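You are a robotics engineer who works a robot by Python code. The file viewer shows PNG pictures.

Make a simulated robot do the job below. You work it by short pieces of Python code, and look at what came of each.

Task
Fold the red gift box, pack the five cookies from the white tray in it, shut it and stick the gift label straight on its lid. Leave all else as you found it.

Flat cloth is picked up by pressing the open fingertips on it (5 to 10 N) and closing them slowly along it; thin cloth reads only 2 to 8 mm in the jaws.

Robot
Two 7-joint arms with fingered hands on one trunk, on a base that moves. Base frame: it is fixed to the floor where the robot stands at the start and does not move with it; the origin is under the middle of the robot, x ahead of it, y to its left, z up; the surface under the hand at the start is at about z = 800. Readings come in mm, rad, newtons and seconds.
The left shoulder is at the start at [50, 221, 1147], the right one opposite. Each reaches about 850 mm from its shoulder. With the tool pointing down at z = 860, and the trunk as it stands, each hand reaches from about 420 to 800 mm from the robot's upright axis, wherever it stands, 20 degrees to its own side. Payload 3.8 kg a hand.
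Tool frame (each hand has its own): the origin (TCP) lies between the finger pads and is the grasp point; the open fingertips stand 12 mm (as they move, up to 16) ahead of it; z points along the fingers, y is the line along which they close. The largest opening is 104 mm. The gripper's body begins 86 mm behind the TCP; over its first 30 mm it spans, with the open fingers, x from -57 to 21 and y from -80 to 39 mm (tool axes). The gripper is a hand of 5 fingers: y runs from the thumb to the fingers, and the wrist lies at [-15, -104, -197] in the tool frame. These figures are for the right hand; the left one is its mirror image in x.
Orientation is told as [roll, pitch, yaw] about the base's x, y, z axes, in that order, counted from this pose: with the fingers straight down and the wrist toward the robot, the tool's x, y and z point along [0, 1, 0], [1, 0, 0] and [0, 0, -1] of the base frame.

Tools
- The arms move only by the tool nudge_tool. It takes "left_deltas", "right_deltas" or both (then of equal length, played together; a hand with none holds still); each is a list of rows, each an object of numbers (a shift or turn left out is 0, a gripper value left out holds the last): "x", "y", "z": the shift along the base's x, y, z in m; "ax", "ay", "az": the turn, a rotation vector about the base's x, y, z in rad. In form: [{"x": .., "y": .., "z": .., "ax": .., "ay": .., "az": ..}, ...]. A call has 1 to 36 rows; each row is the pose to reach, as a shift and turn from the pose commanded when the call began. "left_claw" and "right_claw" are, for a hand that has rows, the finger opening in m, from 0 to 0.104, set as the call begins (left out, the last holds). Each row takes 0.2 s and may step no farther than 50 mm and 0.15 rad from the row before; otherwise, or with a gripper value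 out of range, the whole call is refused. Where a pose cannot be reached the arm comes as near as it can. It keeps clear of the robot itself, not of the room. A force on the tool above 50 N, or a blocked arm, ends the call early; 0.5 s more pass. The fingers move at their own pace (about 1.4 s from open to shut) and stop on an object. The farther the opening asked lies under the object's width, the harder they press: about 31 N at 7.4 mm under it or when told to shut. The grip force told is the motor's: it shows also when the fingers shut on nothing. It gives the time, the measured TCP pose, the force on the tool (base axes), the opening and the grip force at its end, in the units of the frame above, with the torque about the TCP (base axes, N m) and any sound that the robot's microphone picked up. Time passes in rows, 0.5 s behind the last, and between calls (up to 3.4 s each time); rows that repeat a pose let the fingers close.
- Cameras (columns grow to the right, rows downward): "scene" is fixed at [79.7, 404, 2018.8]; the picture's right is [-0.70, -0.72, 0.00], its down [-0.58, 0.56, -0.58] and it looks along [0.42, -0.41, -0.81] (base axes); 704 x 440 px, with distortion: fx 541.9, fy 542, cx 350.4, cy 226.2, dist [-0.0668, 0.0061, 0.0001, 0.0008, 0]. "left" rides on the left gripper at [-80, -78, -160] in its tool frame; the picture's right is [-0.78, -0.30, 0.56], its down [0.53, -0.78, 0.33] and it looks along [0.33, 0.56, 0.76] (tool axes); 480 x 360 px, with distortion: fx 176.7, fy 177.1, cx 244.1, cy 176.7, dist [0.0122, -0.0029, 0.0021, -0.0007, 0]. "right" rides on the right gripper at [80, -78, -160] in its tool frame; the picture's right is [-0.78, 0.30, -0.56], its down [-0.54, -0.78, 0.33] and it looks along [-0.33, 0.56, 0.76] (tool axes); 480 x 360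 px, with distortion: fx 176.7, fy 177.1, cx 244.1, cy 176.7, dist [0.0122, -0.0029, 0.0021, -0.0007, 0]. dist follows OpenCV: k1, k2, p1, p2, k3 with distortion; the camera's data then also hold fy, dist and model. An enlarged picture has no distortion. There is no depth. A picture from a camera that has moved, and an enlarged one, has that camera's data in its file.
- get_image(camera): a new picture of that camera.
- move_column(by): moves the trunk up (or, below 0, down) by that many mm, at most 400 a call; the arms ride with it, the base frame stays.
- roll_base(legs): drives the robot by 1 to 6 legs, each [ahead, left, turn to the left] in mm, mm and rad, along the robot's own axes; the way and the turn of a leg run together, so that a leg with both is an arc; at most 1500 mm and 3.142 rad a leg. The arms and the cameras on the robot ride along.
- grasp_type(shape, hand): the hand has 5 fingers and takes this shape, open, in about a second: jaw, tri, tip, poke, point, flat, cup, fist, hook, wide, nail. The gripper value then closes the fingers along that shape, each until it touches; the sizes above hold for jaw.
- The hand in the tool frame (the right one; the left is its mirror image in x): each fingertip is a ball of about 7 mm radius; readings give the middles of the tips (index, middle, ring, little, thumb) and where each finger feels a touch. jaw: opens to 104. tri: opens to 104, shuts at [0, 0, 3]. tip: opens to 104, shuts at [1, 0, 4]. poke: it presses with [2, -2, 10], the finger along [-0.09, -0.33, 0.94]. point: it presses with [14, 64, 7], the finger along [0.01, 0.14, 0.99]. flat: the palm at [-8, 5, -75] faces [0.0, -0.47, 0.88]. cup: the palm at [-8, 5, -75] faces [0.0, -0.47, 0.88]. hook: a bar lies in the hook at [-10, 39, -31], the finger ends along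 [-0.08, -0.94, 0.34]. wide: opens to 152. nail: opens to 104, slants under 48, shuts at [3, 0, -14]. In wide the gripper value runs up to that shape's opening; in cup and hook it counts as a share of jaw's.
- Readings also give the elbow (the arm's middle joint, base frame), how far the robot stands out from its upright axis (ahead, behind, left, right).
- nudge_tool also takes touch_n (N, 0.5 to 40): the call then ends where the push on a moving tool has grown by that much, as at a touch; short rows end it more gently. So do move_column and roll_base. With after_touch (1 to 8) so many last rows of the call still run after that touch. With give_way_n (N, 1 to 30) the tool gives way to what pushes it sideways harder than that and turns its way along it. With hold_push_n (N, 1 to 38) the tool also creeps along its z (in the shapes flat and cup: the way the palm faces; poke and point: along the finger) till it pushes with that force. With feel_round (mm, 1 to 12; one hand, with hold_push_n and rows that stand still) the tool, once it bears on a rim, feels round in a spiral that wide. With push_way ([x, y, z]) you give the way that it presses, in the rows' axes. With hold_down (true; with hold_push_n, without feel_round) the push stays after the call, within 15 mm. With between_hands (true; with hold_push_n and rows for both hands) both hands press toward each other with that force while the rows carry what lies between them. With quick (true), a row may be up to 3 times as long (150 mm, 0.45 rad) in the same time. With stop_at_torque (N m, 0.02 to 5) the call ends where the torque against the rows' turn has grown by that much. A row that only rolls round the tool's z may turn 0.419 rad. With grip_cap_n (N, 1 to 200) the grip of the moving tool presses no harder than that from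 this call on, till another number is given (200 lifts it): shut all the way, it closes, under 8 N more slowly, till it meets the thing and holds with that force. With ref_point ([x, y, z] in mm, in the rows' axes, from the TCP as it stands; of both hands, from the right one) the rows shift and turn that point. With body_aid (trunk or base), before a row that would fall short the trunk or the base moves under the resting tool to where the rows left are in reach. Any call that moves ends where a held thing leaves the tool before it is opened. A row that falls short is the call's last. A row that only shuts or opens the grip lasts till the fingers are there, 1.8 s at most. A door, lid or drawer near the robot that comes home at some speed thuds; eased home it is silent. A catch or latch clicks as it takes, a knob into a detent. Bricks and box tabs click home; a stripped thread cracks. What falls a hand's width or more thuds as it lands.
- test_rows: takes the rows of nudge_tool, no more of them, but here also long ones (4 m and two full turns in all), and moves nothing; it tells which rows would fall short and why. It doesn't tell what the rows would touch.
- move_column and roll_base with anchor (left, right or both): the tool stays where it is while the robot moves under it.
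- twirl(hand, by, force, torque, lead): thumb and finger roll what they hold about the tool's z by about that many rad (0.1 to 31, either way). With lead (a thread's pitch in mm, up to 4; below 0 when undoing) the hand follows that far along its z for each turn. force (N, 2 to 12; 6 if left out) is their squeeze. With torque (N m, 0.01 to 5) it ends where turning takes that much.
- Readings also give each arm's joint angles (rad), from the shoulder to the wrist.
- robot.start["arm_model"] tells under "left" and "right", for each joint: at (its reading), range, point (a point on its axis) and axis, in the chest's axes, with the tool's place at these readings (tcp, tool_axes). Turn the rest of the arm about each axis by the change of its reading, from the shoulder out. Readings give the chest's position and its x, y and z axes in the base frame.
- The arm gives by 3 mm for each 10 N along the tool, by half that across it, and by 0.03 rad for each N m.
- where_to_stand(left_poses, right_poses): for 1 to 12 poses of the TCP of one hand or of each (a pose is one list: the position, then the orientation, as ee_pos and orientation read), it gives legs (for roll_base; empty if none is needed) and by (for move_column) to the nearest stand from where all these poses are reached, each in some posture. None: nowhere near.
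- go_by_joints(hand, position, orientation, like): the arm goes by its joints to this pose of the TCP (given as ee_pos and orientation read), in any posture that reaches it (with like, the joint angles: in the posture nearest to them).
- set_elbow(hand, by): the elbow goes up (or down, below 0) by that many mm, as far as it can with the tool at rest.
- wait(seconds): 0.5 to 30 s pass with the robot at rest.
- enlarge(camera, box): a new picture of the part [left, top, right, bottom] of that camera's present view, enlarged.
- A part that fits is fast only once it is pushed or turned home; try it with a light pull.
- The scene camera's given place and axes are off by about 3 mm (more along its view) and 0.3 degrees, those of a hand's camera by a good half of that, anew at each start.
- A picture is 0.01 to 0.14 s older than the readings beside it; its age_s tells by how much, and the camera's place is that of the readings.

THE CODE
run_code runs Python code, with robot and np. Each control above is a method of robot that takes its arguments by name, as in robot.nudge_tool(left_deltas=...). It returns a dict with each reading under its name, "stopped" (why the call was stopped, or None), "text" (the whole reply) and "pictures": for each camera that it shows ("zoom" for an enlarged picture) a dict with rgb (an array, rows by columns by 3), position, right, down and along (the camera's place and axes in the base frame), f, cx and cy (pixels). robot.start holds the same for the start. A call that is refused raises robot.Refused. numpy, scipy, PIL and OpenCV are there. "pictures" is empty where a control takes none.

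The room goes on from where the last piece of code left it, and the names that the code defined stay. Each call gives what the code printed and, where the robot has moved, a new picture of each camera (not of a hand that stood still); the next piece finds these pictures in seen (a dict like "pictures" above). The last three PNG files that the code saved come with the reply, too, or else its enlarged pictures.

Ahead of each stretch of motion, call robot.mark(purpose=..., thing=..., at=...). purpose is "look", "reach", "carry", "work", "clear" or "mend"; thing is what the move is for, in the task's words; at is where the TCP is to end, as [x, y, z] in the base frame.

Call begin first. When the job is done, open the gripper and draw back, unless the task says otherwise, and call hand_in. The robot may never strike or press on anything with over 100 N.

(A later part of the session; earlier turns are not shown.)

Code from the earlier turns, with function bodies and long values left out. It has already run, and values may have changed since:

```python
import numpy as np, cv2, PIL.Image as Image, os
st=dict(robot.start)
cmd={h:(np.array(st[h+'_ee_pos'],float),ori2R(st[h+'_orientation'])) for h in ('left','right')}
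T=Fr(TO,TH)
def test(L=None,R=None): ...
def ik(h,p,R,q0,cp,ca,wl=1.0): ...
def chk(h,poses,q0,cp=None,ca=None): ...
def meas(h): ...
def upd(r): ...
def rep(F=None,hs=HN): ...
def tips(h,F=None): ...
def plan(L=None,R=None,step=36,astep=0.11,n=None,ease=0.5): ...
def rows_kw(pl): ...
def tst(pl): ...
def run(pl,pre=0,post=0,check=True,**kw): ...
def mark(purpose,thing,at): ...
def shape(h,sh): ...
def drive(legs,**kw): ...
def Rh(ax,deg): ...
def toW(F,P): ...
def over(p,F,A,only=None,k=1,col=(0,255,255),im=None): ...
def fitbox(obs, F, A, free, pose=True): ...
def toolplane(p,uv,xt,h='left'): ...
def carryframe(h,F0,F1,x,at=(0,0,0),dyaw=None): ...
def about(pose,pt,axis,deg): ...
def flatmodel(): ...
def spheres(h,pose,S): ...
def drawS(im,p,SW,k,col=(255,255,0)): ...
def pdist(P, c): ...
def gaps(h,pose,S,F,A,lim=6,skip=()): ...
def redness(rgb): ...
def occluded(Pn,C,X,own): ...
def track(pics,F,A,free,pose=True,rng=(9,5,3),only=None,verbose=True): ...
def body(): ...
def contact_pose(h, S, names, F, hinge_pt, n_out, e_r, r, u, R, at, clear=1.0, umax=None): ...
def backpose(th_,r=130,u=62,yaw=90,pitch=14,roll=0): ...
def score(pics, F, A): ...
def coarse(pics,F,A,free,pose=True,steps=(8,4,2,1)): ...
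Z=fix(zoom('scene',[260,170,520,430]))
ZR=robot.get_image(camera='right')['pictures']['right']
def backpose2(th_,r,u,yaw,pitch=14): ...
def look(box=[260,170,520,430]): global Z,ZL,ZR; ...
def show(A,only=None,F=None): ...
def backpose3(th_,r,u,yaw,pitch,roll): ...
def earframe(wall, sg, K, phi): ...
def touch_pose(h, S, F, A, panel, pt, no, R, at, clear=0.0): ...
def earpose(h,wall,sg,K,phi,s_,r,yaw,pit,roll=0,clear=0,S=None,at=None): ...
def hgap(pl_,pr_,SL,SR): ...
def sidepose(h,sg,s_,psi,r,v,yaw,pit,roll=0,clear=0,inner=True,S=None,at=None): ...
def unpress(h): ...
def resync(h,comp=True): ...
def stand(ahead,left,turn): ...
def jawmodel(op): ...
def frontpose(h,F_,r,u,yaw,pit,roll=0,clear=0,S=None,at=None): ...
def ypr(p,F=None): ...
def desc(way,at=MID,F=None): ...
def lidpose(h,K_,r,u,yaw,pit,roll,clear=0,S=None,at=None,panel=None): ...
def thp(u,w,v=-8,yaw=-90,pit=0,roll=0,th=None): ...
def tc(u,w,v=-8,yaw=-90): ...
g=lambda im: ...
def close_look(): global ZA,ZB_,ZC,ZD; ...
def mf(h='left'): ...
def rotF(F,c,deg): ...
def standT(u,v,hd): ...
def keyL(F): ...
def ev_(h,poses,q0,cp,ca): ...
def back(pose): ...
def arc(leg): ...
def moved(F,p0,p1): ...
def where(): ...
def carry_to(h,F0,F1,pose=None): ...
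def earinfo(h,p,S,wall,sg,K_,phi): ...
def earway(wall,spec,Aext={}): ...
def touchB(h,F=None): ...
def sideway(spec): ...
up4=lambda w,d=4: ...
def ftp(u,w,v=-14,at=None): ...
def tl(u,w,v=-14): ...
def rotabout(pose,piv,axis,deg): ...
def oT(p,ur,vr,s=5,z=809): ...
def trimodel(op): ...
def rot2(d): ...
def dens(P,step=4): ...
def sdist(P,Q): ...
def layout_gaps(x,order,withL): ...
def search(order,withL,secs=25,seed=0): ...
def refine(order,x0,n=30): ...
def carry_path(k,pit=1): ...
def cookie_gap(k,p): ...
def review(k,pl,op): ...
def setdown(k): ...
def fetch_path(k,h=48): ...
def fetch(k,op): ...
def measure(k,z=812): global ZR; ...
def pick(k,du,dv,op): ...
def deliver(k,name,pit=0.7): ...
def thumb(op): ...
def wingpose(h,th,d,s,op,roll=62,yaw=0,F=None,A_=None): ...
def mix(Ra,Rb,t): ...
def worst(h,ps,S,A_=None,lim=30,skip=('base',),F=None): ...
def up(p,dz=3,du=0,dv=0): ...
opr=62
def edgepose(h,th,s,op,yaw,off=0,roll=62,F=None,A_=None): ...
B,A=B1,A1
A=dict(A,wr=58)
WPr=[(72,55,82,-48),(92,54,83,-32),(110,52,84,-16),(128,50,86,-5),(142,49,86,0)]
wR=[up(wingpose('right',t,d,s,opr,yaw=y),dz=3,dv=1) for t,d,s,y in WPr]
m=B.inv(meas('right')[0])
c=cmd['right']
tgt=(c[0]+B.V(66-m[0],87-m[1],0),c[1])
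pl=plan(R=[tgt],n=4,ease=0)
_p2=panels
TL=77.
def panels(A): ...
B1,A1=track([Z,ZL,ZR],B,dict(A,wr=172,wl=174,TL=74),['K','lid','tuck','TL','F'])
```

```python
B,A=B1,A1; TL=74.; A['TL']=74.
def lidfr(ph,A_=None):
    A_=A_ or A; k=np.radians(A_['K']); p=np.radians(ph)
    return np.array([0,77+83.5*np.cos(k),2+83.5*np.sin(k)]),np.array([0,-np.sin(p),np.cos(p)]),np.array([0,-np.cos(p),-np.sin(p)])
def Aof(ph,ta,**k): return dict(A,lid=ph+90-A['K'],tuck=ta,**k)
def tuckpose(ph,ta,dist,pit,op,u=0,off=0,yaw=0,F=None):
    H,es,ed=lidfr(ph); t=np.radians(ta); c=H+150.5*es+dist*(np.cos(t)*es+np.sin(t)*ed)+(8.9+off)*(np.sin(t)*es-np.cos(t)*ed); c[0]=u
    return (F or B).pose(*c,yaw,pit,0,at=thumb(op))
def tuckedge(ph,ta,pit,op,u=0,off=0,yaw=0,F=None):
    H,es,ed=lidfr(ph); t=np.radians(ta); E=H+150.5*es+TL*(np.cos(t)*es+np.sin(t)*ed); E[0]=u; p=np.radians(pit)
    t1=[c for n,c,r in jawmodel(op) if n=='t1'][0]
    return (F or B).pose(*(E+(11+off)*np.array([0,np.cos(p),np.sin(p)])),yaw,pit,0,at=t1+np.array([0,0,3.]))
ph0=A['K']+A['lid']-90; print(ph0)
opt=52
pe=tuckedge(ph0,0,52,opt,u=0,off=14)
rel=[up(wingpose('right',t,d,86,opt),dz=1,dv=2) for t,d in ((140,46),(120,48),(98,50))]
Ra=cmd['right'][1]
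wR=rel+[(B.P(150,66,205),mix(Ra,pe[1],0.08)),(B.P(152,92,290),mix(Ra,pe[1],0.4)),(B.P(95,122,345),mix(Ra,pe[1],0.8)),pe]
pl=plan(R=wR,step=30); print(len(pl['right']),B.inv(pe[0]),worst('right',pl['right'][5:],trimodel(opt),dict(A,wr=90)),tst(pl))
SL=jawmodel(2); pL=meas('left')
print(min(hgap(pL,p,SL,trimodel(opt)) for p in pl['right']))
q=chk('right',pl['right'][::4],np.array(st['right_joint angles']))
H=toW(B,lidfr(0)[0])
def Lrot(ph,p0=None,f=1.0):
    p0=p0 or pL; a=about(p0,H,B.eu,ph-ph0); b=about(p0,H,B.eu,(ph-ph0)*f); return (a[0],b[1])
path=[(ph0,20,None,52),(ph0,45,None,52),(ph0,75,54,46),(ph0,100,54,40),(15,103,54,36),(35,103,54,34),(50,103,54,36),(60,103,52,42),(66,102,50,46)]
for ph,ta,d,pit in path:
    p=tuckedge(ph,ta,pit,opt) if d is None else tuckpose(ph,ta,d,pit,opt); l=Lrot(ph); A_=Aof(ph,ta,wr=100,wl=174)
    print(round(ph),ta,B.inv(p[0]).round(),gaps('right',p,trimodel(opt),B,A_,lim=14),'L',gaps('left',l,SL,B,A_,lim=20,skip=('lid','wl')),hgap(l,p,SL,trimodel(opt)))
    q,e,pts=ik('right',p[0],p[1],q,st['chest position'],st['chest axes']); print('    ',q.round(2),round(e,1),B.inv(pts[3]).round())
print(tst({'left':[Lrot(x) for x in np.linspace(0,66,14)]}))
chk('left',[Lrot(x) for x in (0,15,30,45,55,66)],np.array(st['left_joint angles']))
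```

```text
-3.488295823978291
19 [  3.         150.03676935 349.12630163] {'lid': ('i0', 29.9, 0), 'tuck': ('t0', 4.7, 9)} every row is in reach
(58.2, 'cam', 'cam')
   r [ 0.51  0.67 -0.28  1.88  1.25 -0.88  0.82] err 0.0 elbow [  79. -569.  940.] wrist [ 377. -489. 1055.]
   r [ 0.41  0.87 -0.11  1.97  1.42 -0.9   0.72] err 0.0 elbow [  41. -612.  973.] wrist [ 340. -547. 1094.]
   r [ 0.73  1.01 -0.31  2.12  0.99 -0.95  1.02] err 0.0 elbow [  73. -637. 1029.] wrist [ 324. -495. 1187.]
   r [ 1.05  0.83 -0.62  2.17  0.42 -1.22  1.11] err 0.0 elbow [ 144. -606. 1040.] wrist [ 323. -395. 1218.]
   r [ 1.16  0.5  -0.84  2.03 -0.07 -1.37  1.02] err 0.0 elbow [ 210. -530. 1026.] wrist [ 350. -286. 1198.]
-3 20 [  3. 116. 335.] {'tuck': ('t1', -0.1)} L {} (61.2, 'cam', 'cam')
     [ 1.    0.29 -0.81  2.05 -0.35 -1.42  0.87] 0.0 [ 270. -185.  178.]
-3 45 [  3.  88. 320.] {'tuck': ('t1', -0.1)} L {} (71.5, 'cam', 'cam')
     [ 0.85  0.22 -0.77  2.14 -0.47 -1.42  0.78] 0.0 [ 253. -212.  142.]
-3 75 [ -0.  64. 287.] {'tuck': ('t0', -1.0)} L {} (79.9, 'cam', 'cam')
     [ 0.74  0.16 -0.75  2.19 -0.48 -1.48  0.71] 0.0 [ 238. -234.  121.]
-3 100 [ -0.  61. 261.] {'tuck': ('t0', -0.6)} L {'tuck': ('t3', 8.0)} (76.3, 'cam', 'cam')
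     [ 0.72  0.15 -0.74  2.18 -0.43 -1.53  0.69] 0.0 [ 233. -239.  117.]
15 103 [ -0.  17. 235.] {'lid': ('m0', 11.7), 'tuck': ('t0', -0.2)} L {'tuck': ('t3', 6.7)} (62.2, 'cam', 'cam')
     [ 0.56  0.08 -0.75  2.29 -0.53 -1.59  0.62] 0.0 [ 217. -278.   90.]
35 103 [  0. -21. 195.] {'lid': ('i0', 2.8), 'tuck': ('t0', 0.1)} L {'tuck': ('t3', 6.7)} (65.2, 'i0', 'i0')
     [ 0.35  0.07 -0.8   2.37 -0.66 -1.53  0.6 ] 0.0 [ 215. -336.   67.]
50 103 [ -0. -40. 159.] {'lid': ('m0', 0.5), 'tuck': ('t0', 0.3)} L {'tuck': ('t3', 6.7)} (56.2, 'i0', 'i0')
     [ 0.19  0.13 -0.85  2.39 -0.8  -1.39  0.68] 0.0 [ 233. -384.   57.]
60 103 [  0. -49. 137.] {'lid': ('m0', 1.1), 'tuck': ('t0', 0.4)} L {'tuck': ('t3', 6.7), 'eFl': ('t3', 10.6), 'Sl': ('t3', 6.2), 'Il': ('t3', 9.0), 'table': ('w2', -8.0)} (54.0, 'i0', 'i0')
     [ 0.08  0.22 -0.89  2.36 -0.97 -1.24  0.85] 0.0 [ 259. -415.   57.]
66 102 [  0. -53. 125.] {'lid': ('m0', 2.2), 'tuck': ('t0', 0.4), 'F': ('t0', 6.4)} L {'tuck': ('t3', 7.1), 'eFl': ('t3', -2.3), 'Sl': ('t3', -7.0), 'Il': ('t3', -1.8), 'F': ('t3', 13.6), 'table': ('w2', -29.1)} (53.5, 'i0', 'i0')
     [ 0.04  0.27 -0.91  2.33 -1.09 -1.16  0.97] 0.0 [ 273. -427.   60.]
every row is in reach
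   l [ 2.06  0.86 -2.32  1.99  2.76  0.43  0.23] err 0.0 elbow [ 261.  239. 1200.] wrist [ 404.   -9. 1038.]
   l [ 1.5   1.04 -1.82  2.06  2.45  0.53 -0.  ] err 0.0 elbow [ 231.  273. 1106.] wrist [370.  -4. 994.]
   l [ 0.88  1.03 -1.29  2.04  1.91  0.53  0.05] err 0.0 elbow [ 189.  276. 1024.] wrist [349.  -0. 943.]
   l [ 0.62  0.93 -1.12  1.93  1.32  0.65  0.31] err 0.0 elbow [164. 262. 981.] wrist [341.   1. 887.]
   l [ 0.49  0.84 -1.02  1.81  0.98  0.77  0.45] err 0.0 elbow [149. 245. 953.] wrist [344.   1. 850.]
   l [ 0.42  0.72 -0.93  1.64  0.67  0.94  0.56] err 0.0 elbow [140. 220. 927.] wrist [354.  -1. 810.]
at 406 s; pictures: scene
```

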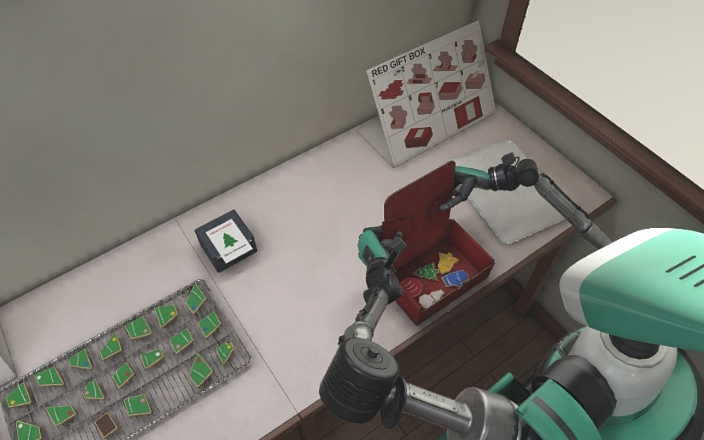

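```python
opt=70
pe=tuckedge(ph0,0,50,opt,u=0,off=12)
rel=[up(wingpose('right',t,d,86,opt),dz=1,dv=2) for t,d in ((135,47),(117,49),(97,50))]
Ra=cmd['right'][1]
wR=rel+[(B.P(152,72,208),mix(Ra,pe[1],0.08)),(B.P(158,104,295),mix(Ra,pe[1],0.4)),(B.P(100,140,356),mix(Ra,pe[1],0.8)),pe]
pl=plan(R=wR,step=32); w_=worst('right',pl['right'][5:],trimodel(opt),dict(A,wr=90)); print(len(pl['right']),B.inv(pe[0]),w_,tst(pl))
assert min(v[1] for v in w_.values())>7
mark('work','right wing of the gift box',cmd['right'][0]); upd(robot.wait(seconds=4))
mark('reach','tuck flap of the gift box',pe[0])
r=run(pl,pre=4,right_claw=opt/1000); rep(B)
look([330,130,510,335]); B1,A1=coarse([Z,ZL],B,dict(A,wr=100),['wr'],pose=False); B1,A1=track([Z,ZL,ZR],B1,A1,['K','lid','wr','tuck']); show(A1,F=B1)
```

```text
18 [  3.         154.00451403 350.33731931] {'tuck': ('t1', 11.2, 12)} every row is in reach
t 421.3 stopped: None
  left uvw [-71.2  95.  171.1] ypr [ 16.3   0.8 -62.9] err [-1.9 -0.8  2.7] F [-2.8  0.2 19.5] M [-0.01, 0.04, -0.32] w 0.0 30.4 q [ 2.26  0.69 -2.56  1.96  2.64  0.45  0.6 ]
  right uvw [  3.5 154.8 349.3] ypr [-0.2 50.1  0.1] err [ 0.7 -0.7 -1. ] F [-0.  -0.5 -0.1] M [0.02, 0.0, -0.03] w 71.9 0.1 q [ 1.19  0.34 -0.88  1.9  -0.2  -1.39  0.96]
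  | left_touch: [[-7.1, -4.3, 2.0], [13.3, -4.0, 3.4], [27.2, -1.8, -2.2], [42.5, 0.9, -13.9], [-2.4, -13.2, 2.3]]
coarse [0. 0. 0.] {'wr': np.float64(111.0)} 4758.0
shift [3.  3.9 1.5] {'K': 91.2, 'lid': -8.8, 'wr': 104.8, 'tuck': 1.9} n 207 med 0.92
at 421 s; pictures: scene, right, o1.png, o2.png, o3.png
```

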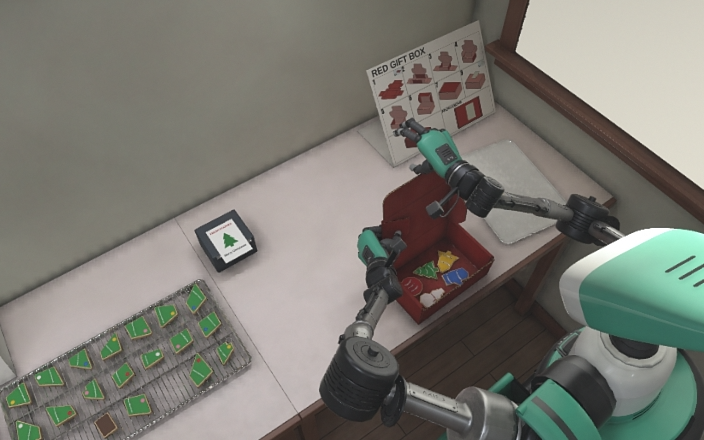

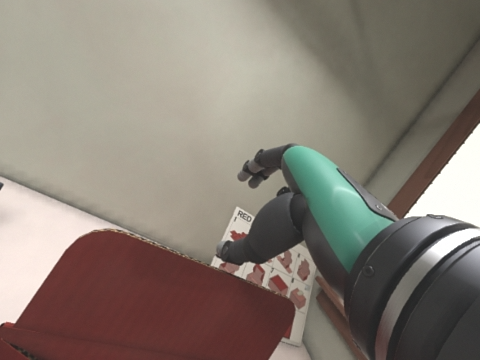

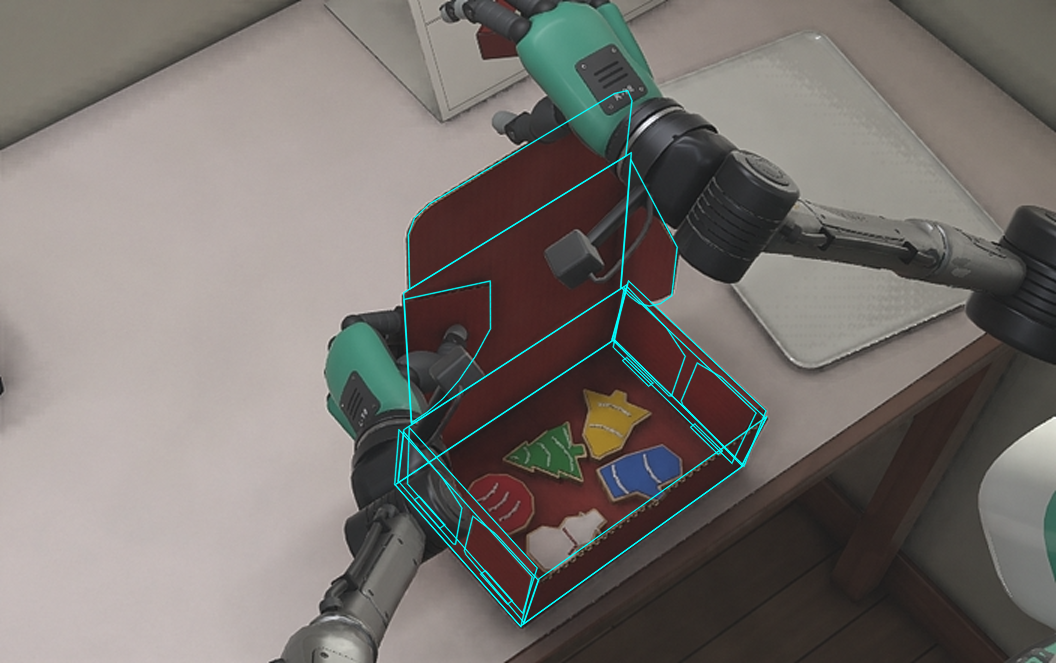

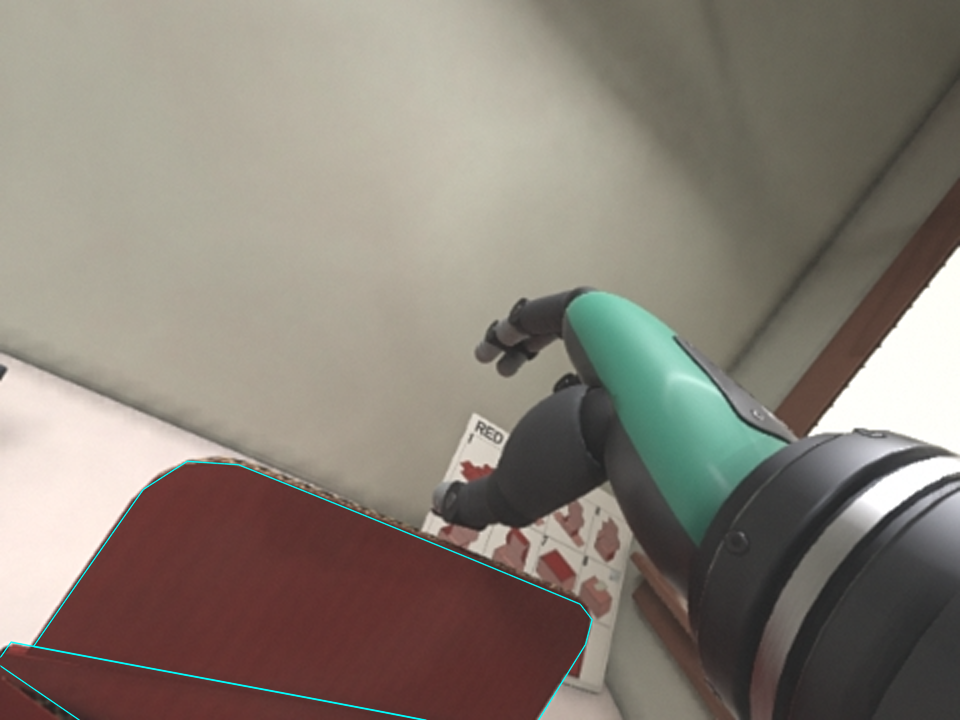

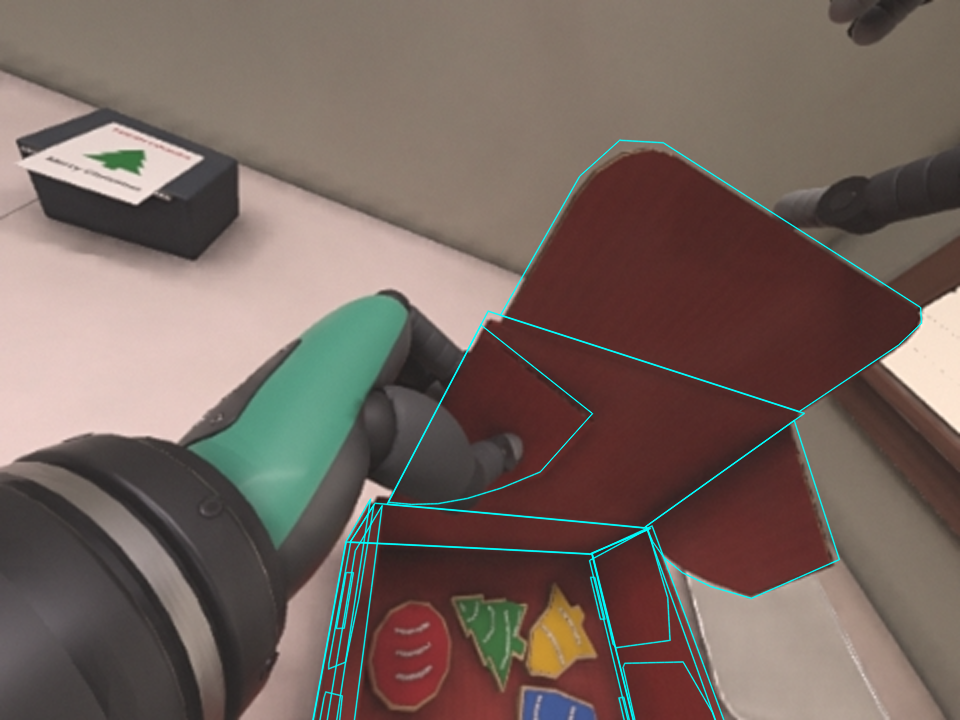

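```python
B1,A1=track([Z,ZL,ZR],B,dict(A,wr=105),['lid','wr','tuck']); B,A=B1,A1
ph0=A['K']+A['lid']-90; print(ph0,T.inv(B.P(0,0)),np.degrees(B.th-T.th))
wR=[tuckedge(ph0,3,50,opt,off=-2),tuckedge(ph0+2,22,50,opt,off=-2),tuckedge(ph0+2,46,50,opt,off=-2),tuckpose(ph0+2,74,55,42,opt),tuckpose(ph0+2,98,55,30,opt)]
pl=plan(R=wR,step=12,ease=0.3); print(len(pl['right']))
mark('work','tuck flap of the gift box',wR[-1][0])
r=run(pl); rep(B); print(touchB('left'),touchB('right'))
look([330,130,510,335]); B1,A1=coarse([Z,ZL,ZR],B,dict(A,tuck=95),['lid','tuck'],pose=False); B1,A1=track([Z,ZL,ZR],B1,A1,['lid','wr','tuck']); show(A1,F=B1)
```

```text
shift [3.3 3.6 1.7] {'lid': -0.9, 'wr': 102.4, 'tuck': -1.9} n 207 med 0.94
-4.6359989413356 [225.86127122  95.15490367   0.        ] 1.7735344633540702
13
t 424.4 stopped: None
  left uvw [-71.7  93.1 170.7] ypr [ 14.6   1.1 -62.9] err [-2.4 -0.8  2.3] F [-2.1 -0.4 19.9] M [-0.02, -0.14, -0.34] w 0.0 29.8 q [ 2.26  0.69 -2.56  1.97  2.63  0.46  0.6 ]
  right uvw [ -0.9  70.1 263.7] ypr [ 0.2 30.1 -0.1] err [1.2 0.8 1.2] F [1.8 0.1 3.8] M [0.0, 0.09, 0.04] w 66.5 0.0 q [ 1.06  0.34 -0.85  2.09  0.01 -1.69  0.91]
  | left_touch: [[-6.6, -5.2, 2.1], [12.6, -3.0, 4.4], [27.9, 0.4, -2.6], [42.9, 3.2, -12.7], [-1.5, -12.6, 2.8]]
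  | right_touch: [-, -, -, -, [4.4, -43.4, 10.3]]
[[-65.7, 89.2, 175.5], [-72.8, 90.0, 157.4], [-86.5, 90.1, 147.1], [-102.6, 89.0, 138.4], [-65.5, 81.7, 170.5]] [[-5.2, 37.7, 233.0]]
coarse [0. 0. 0.] {'lid': np.float64(2.1), 'tuck': np.float64(109.0)} 6660.5
shift [0.6 6.6 0.5] {'lid': 4.1, 'wr': 102.8, 'tuck': 96.5} n 270 med 0.72
at 424 s; pictures: scene, right, o1.png, o2.png, o3.png
```

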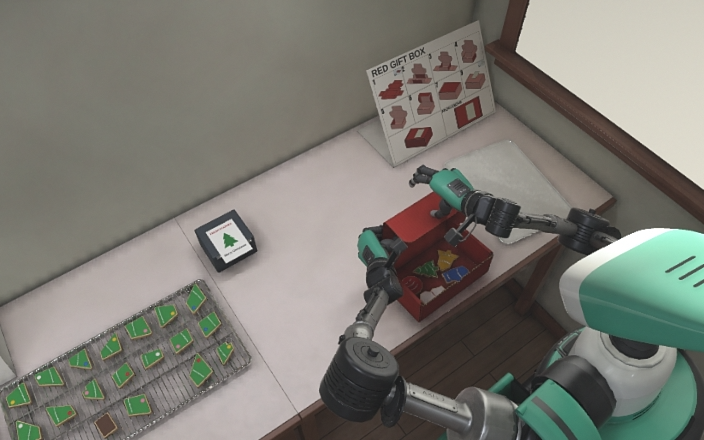

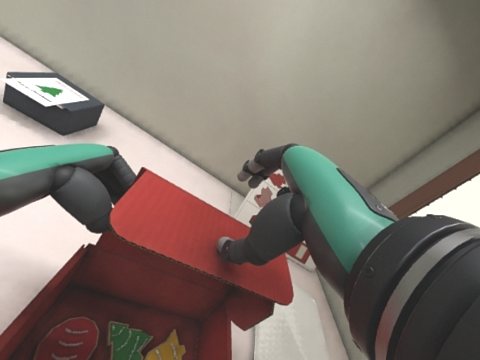

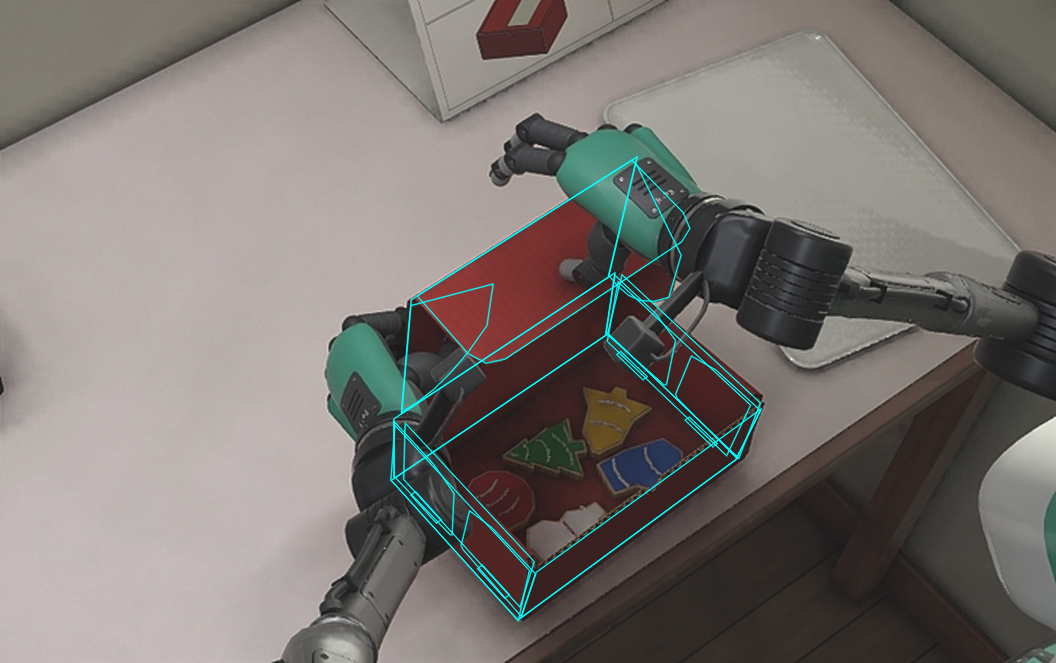

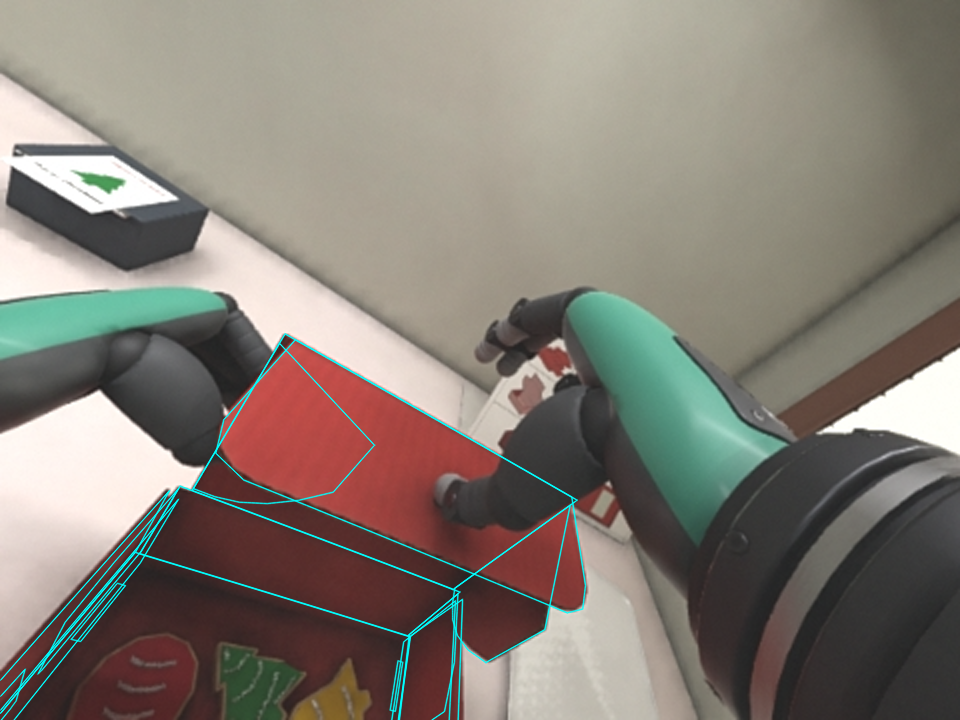

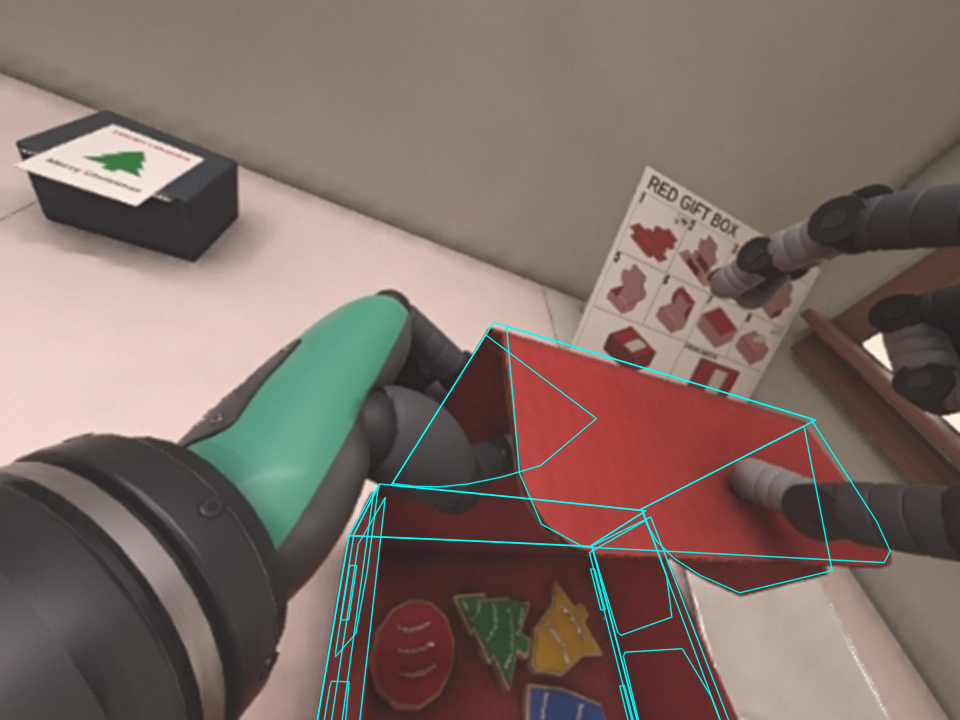

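```python
B1,A1=track([Z,ZL,ZR],B,dict(A,tuck=96.5,lid=5,K=84),['K','lid','wr','tuck'],pose=False)
B2,A2=track([Z,ZL,ZR],B,A1,['K','lid','wr','tuck','F'])
A=A1; ph0=A['K']+A['lid']-90; print(ph0)
resync('left'); pL=meas('left'); dL=cmd['left'][0]-pL[0]; print(dL)
H=toW(B,lidfr(0)[0]); print(B.inv(H))
tp=cmd['right'][0]+cmd['right'][1]@thumb(opt)
def Rrot(ph,pit,extra=0):
    c=about((tp,np.eye(3)),H,B.eu,ph-ph0)[0]; _,es,ed=lidfr(ph); c=c-B.V(*es)*extra
    return B.pose(*B.inv(c),0,pit,0,at=thumb(opt))
PH=42; N=14; xs=np.arange(1,N+1)/N; xs=0.6*xs+0.4*(3*xs**2-2*xs**3)
plL=[];plR=[]
for x in xs:
    ph=ph0+(PH-ph0)*x; l=Lrot(ph,pL); k=np.clip((PH-ph)/18,0.15,1); _,es,ed=lidfr(ph)
    plL.append((l[0]-B.V(*es)*3.0*k,l[1])); plR.append(Rrot(ph,30+(6-30)*x,2.5*x))
    A_=Aof(ph,99,wr=103,wl=174)
    print(round(ph),gaps('right',plR[-1],trimodel(opt),B,A_,lim=14),gaps('left',plL[-1],SL,B,A_,lim=25,skip=('lid','wl','tuck')),hgap(plL[-1],plR[-1],SL,trimodel(opt))[0])
pl={'left':plL,'right':plR}; print(tst(pl))
chk('right',plR[::3]+plR[-1:],np.array(st['right_joint angles'])); chk('left',plL[::3]+plL[-1:],np.array(st['left_joint angles']))
```

```text
shift [0. 0. 0.] {'K': 79.1, 'lid': 12.4, 'wr': 101.5, 'tuck': 94.1} n 250 med 0.84
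shift [0.1 1.5 0.3] {'K': 79.5, 'lid': 12.3, 'wr': 99.8, 'tuck': 93.6, 'F': 90.7} n 269 med 0.66
1.47742440700695
[ 0.83111117 -0.55592713 -4.26718267]
[4.75529413e-15 9.28007875e+01 8.39913722e+01]
3 {'tuck': ('t0', 5.5)} {} 70.3
6 {'tuck': ('t0', 5.4)} {} 69.4
9 {'tuck': ('t0', 5.3)} {} 69.2
12 {'tuck': ('t0', 5.2)} {} 69.9
15 {'tuck': ('t0', 5.1)} {} 71.9
18 {'tuck': ('t0', 5.0)} {} 75.1
22 {'tuck': ('t0', 4.9)} {} 72.9
25 {'tuck': ('t0', 4.7)} {} 66.9
29 {'tuck': ('t0', 4.6)} {} 61.3
32 {'tuck': ('t0', 4.5), 'lid': ('r2', 13.0)} {} 56.5
35 {'lid': ('r2', 9.2), 'tuck': ('t0', 4.4)} {} 52.6
38 {'lid': ('r2', 6.4), 'tuck': ('t0', 4.3)} {} 49.8
40 {'lid': ('r1', 4.4), 'tuck': ('t0', 4.2)} {} 47.8
42 {'lid': ('r1', 1.3), 'tuck': ('r1', 1.3)} {} 46.7
every row is in reach
   r [ 1.33  0.51 -1.11  2.1   0.25 -1.67  1.19] err 0.0 elbow [ 228. -530. 1060.] wrist [ 315. -237. 1182.]
   r [ 1.57  0.58 -1.33  2.13  0.49 -1.65  1.39] err 0.0 elbow [ 229. -549. 1118.] wrist [ 307. -236. 1183.]
   r [ 1.87  0.61 -1.62  2.15  0.74 -1.54  1.59] err 0.0 elbow [ 223. -555. 1186.] wrist [ 301. -235. 1179.]
   r [ 1.9   0.61 -1.68  2.16  0.85 -1.5   1.62] err 0.0 elbow [ 223. -554. 1193.] wrist [ 300. -235. 1169.]
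   r [ 1.88  0.61 -1.7   2.15  0.9  -1.49  1.63] err 0.0 elbow [ 224. -554. 1187.] wrist [ 302. -235. 1157.]
   r [ 1.87  0.61 -1.7   2.15  0.91 -1.48  1.62] err 0.0 elbow [ 225. -554. 1185.] wrist [ 304. -236. 1154.]
   l [ 2.08  0.84 -2.34  1.98  2.78  0.43  0.26] err 0.0 elbow [ 265.  234. 1205.] wrist [ 408.  -11. 1037.]
   l [ 1.76  0.98 -2.03  2.03  2.68  0.49  0.01] err 0.0 elbow [ 248.  261. 1143.] wrist [ 388.   -8. 1014.]
   l [ 1.33  1.04 -1.66  2.05  2.41  0.52 -0.07] err 0.0 elbow [ 224.  274. 1080.] wrist [368.  -5. 981.]
   l [ 0.94  1.02 -1.33  2.04  2.03  0.52 -0.02] err 0.0 elbow [ 196.  274. 1029.] wrist [353.  -4. 947.]
   l [ 0.63  0.95 -1.06  1.99  1.65  0.49  0.11] err 0.0 elbow [166. 265. 985.] wrist [346.  -3. 917.]
   l [ 0.47  0.88 -0.88  1.98  1.48  0.42  0.16] err 0.0 elbow [146. 255. 960.] wrist [345.  -2. 910.]
at 424 s; pictures: scene
```

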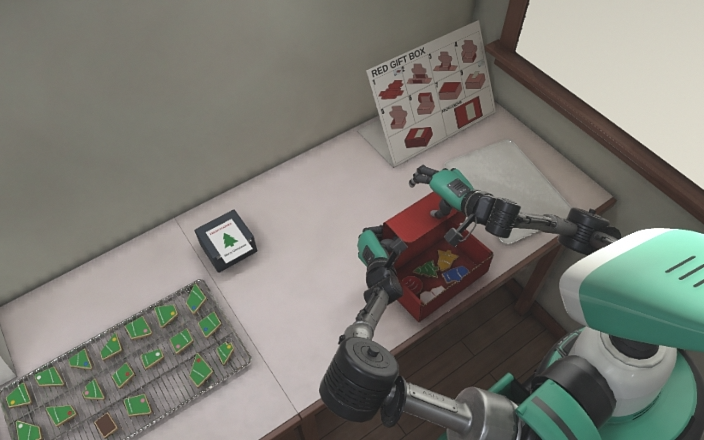

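```python
def lidmap(p,K0,f0,K1,f1):
    H0=toW(B,lidfr(0,dict(A,K=K0))[0]); H1=toW(B,lidfr(0,dict(A,K=K1))[0]); q=about(p,H0,B.eu,f1-f0); return (q[0]+H1-H0,q[1])
K0=A['K']; plL=[];plR=[]
for x in xs:
    ph=ph0+(PH-ph0)*x; K1=K0+(88-K0)*min(1,x/0.3); l=lidmap(pL,K0,ph0,K1,ph); _,es,ed=lidfr(ph)
    # pL was measured under 20 N, so part of the squeeze is already in it
    k=np.interp(x,[0,0.12,0.5,0.8,1],[3.0,1.2,0.8,-0.6,-0.8])
    plL.append((l[0]-B.V(*es)*k,l[1]))
    c=lidmap((tp,np.eye(3)),K0,ph0,K1,ph)[0]-B.V(*es)*4*x; plR.append(B.pose(*B.inv(c),0,30-6*x,0,at=thumb(opt)))
pl={'left':plL,'right':plR}
mark('work','lid of the gift box',plR[-1][0])
r=run(pl); rep(B); print(touchB('left'),touchB('right'))
look([330,150,510,335]); A0=dict(A,K=88,lid=44,tuck=100); B1,A1=coarse([Z,ZL,ZR],B,A0,['K','lid','tuck'],pose=False,steps=(4,2,1)); B1,A1=track([Z,ZL,ZR],B1,A1,['K','lid','wr','tuck','F']); show(A1,F=B1)
```

```text
t 427.7 stopped: None
  left uvw [-70.6  19.5 149. ] ypr [ 18.4  40.6 -74.3] err [-3.9 -0.7 -3.1] F [0.8 0.1 9.2] M [0.23, -0.36, -0.07] w 0.0 29.9 q [ 1.54  0.94 -2.16  2.02  1.86  1.02  0.22]
  right uvw [  0.6 -25.  182.6] ypr [ 0.  24.1 -0.3] err [ 0.7 -0.7  1. ] F [ 1.5 -2.5  1.1] M [-0.05, 0.13, 0.06] w 71.8 0.0 q [ 0.84  0.42 -1.    2.35 -0.1  -1.83  1.03]
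  | left_touch: [[-5.4, -5.0, 2.0], [13.9, -3.0, 4.3], [28.7, 1.2, -1.8], [43.2, 3.7, -13.7], [-0.8, -12.6, 2.5]]
  | right_touch: [-, -, -, -, [-0.7, -42.5, 9.1]]
[[-65.2, 14.1, 149.3], [-72.5, 26.4, 136.0], [-85.5, 34.1, 129.2], [-102.9, 37.7, 122.7], [-65.0, 11.2, 140.9]] [[1.4, -60.1, 156.9]]
coarse [0. 0. 0.] {'K': np.float64(91.0), 'lid': np.float64(44.0), 'tuck': np.float64(100.0)} 7107.5
shift [1.9 5.7 2.4] {'K': 89.6, 'lid': 46.4, 'wr': 102.6, 'tuck': 89.4, 'F': 84.8} n 239 med 0.64
at 428 s; pictures: scene, right, left, o1.png, o2.png, o3.png
```

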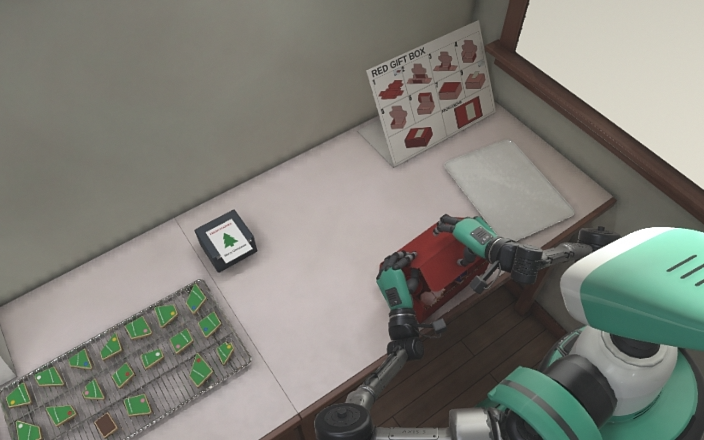

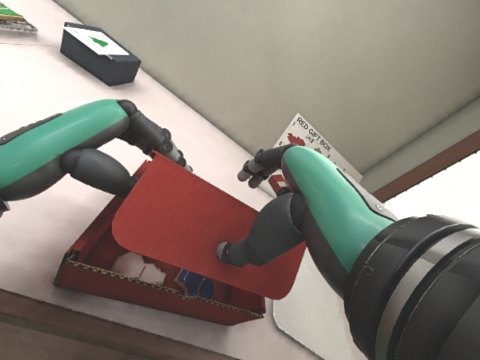

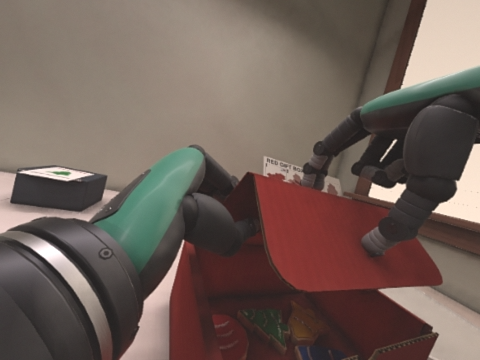

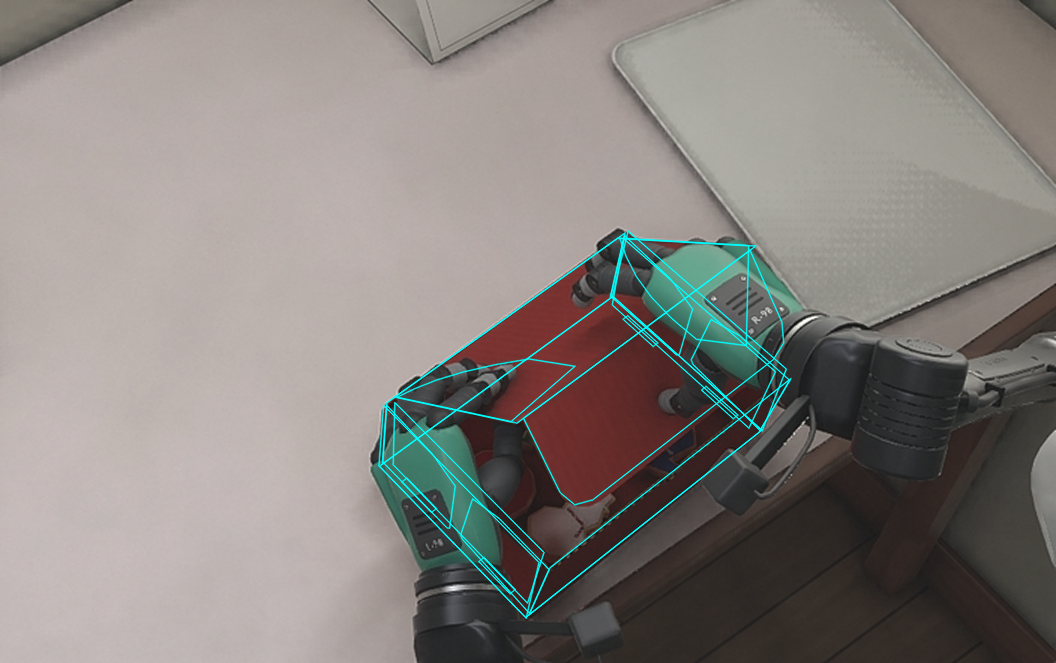

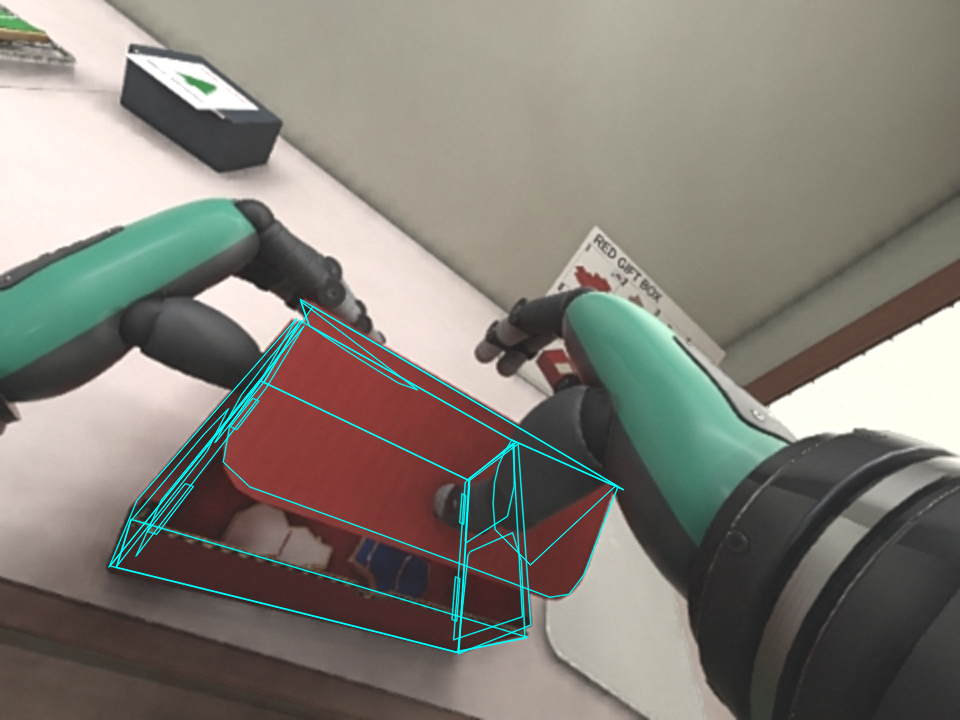

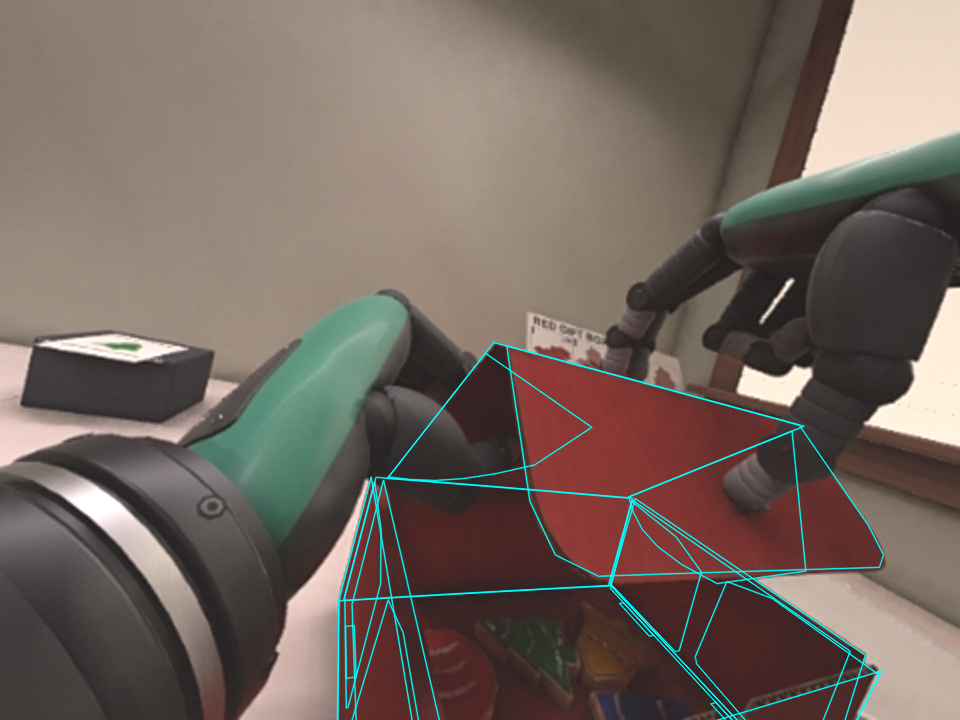

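```python
B,A=B1,A1; ph0=A['K']+A['lid']-90
def lidco(P,A_=None,F=None):
    A_=A_ or A; H,es,ed=lidfr(A_['K']+A_['lid']-90,A_); d=(F or B).inv(P)-H; return np.array([d[0],d@es,d@ed])
tpm=meas('right')[0]+meas('right')[1]@np.array(st['right_fingertips'][4]); c=lidco(tpm); print(c, np.hypot(c[1]-150.5,c[2]),np.degrees(np.arctan2(c[2],c[1]-150.5)))
print([lidco(toW(B,t)).round(1) for t in tips('right')[:3]],[lidco(toW(B,t)).round(1) for t in tips('left')])
opt=62
tg=tuckpose(ph0,104,52,20,opt); print(B.inv(tg[0]),gaps('right',tg,trimodel(opt),B,dict(A,tuck=104),lim=20),hgap(meas('left'),tg,SL,trimodel(opt)))
pl=plan(R=[tg],n=4); r=run(pl,right_claw=opt/1000); rep(B); print(touchB('right'))
look([330,150,510,335]); B1,A1=track([Z,ZL,ZR],B,dict(A,tuck=103),['K','lid','wr','tuck','F']); show(A1,F=B1)
```

```text
[ -2.97454249 158.5892238   46.59302829] 47.29001826155366 80.1507988099149
[array([ -9.9, 125.6, -32.6]), array([  7. , 126.1, -32.4]), array([ 21.1, 200.2,  -7.6])] [array([-66.5,  91.8,  -3. ]), array([-72.7,  74.2,  -3.4]), array([-84.4,  62.9,  -3.8]), array([-101.7,   56. ,   -2.3]), array([-67.,  87.,  14.])]
[ 1.47714795e-14 -2.95104175e+01  1.64781494e+02] {'lid': ('r2', 3.8), 'tuck': ('t0', 0.5)} (48.5, 'i0', 'i0')
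t 428.9 stopped: None
  left uvw [-71.8  18.9 147.1] ypr [ 16.2  40.3 -74.1] err [-1.8 -0.9 -5. ] F [ 0.3 -0.4  4.4] M [0.28, -0.38, -0.01] w 0.0 30.0 q [ 1.54  0.94 -2.16  2.02  1.87  1.02  0.21]
  right uvw [ -0.3 -28.  164.2] ypr [ 0.1 20.  -0.4] err [ 1.6  0.1 -0.6] F [ 1.8 -1.2  2. ] M [0.01, 0.08, 0.08] w 61.0 0.1 q [ 0.82  0.44 -0.95  2.33 -0.01 -1.78  1.  ]
  | left_touch: [[-4.9, -6.1, 1.9], [14.4, -2.9, 4.0], [28.0, 1.0, -1.6], [43.8, 4.2, -11.9], [-0.1, -13.8, 3.1]]
  | right_touch: [-, -, -, -, [-1.2, -37.2, 8.1]]
[[1.1, -60.1, 143.9]]
shift [0.3 0.1 4.5] {'K': 83.3, 'lid': 55.6, 'wr': 102.6, 'tuck': 91.5, 'F': 81.6} n 258 med 0.48
at 429 s; pictures: scene, right, o1.png, o2.png, o3.png
```

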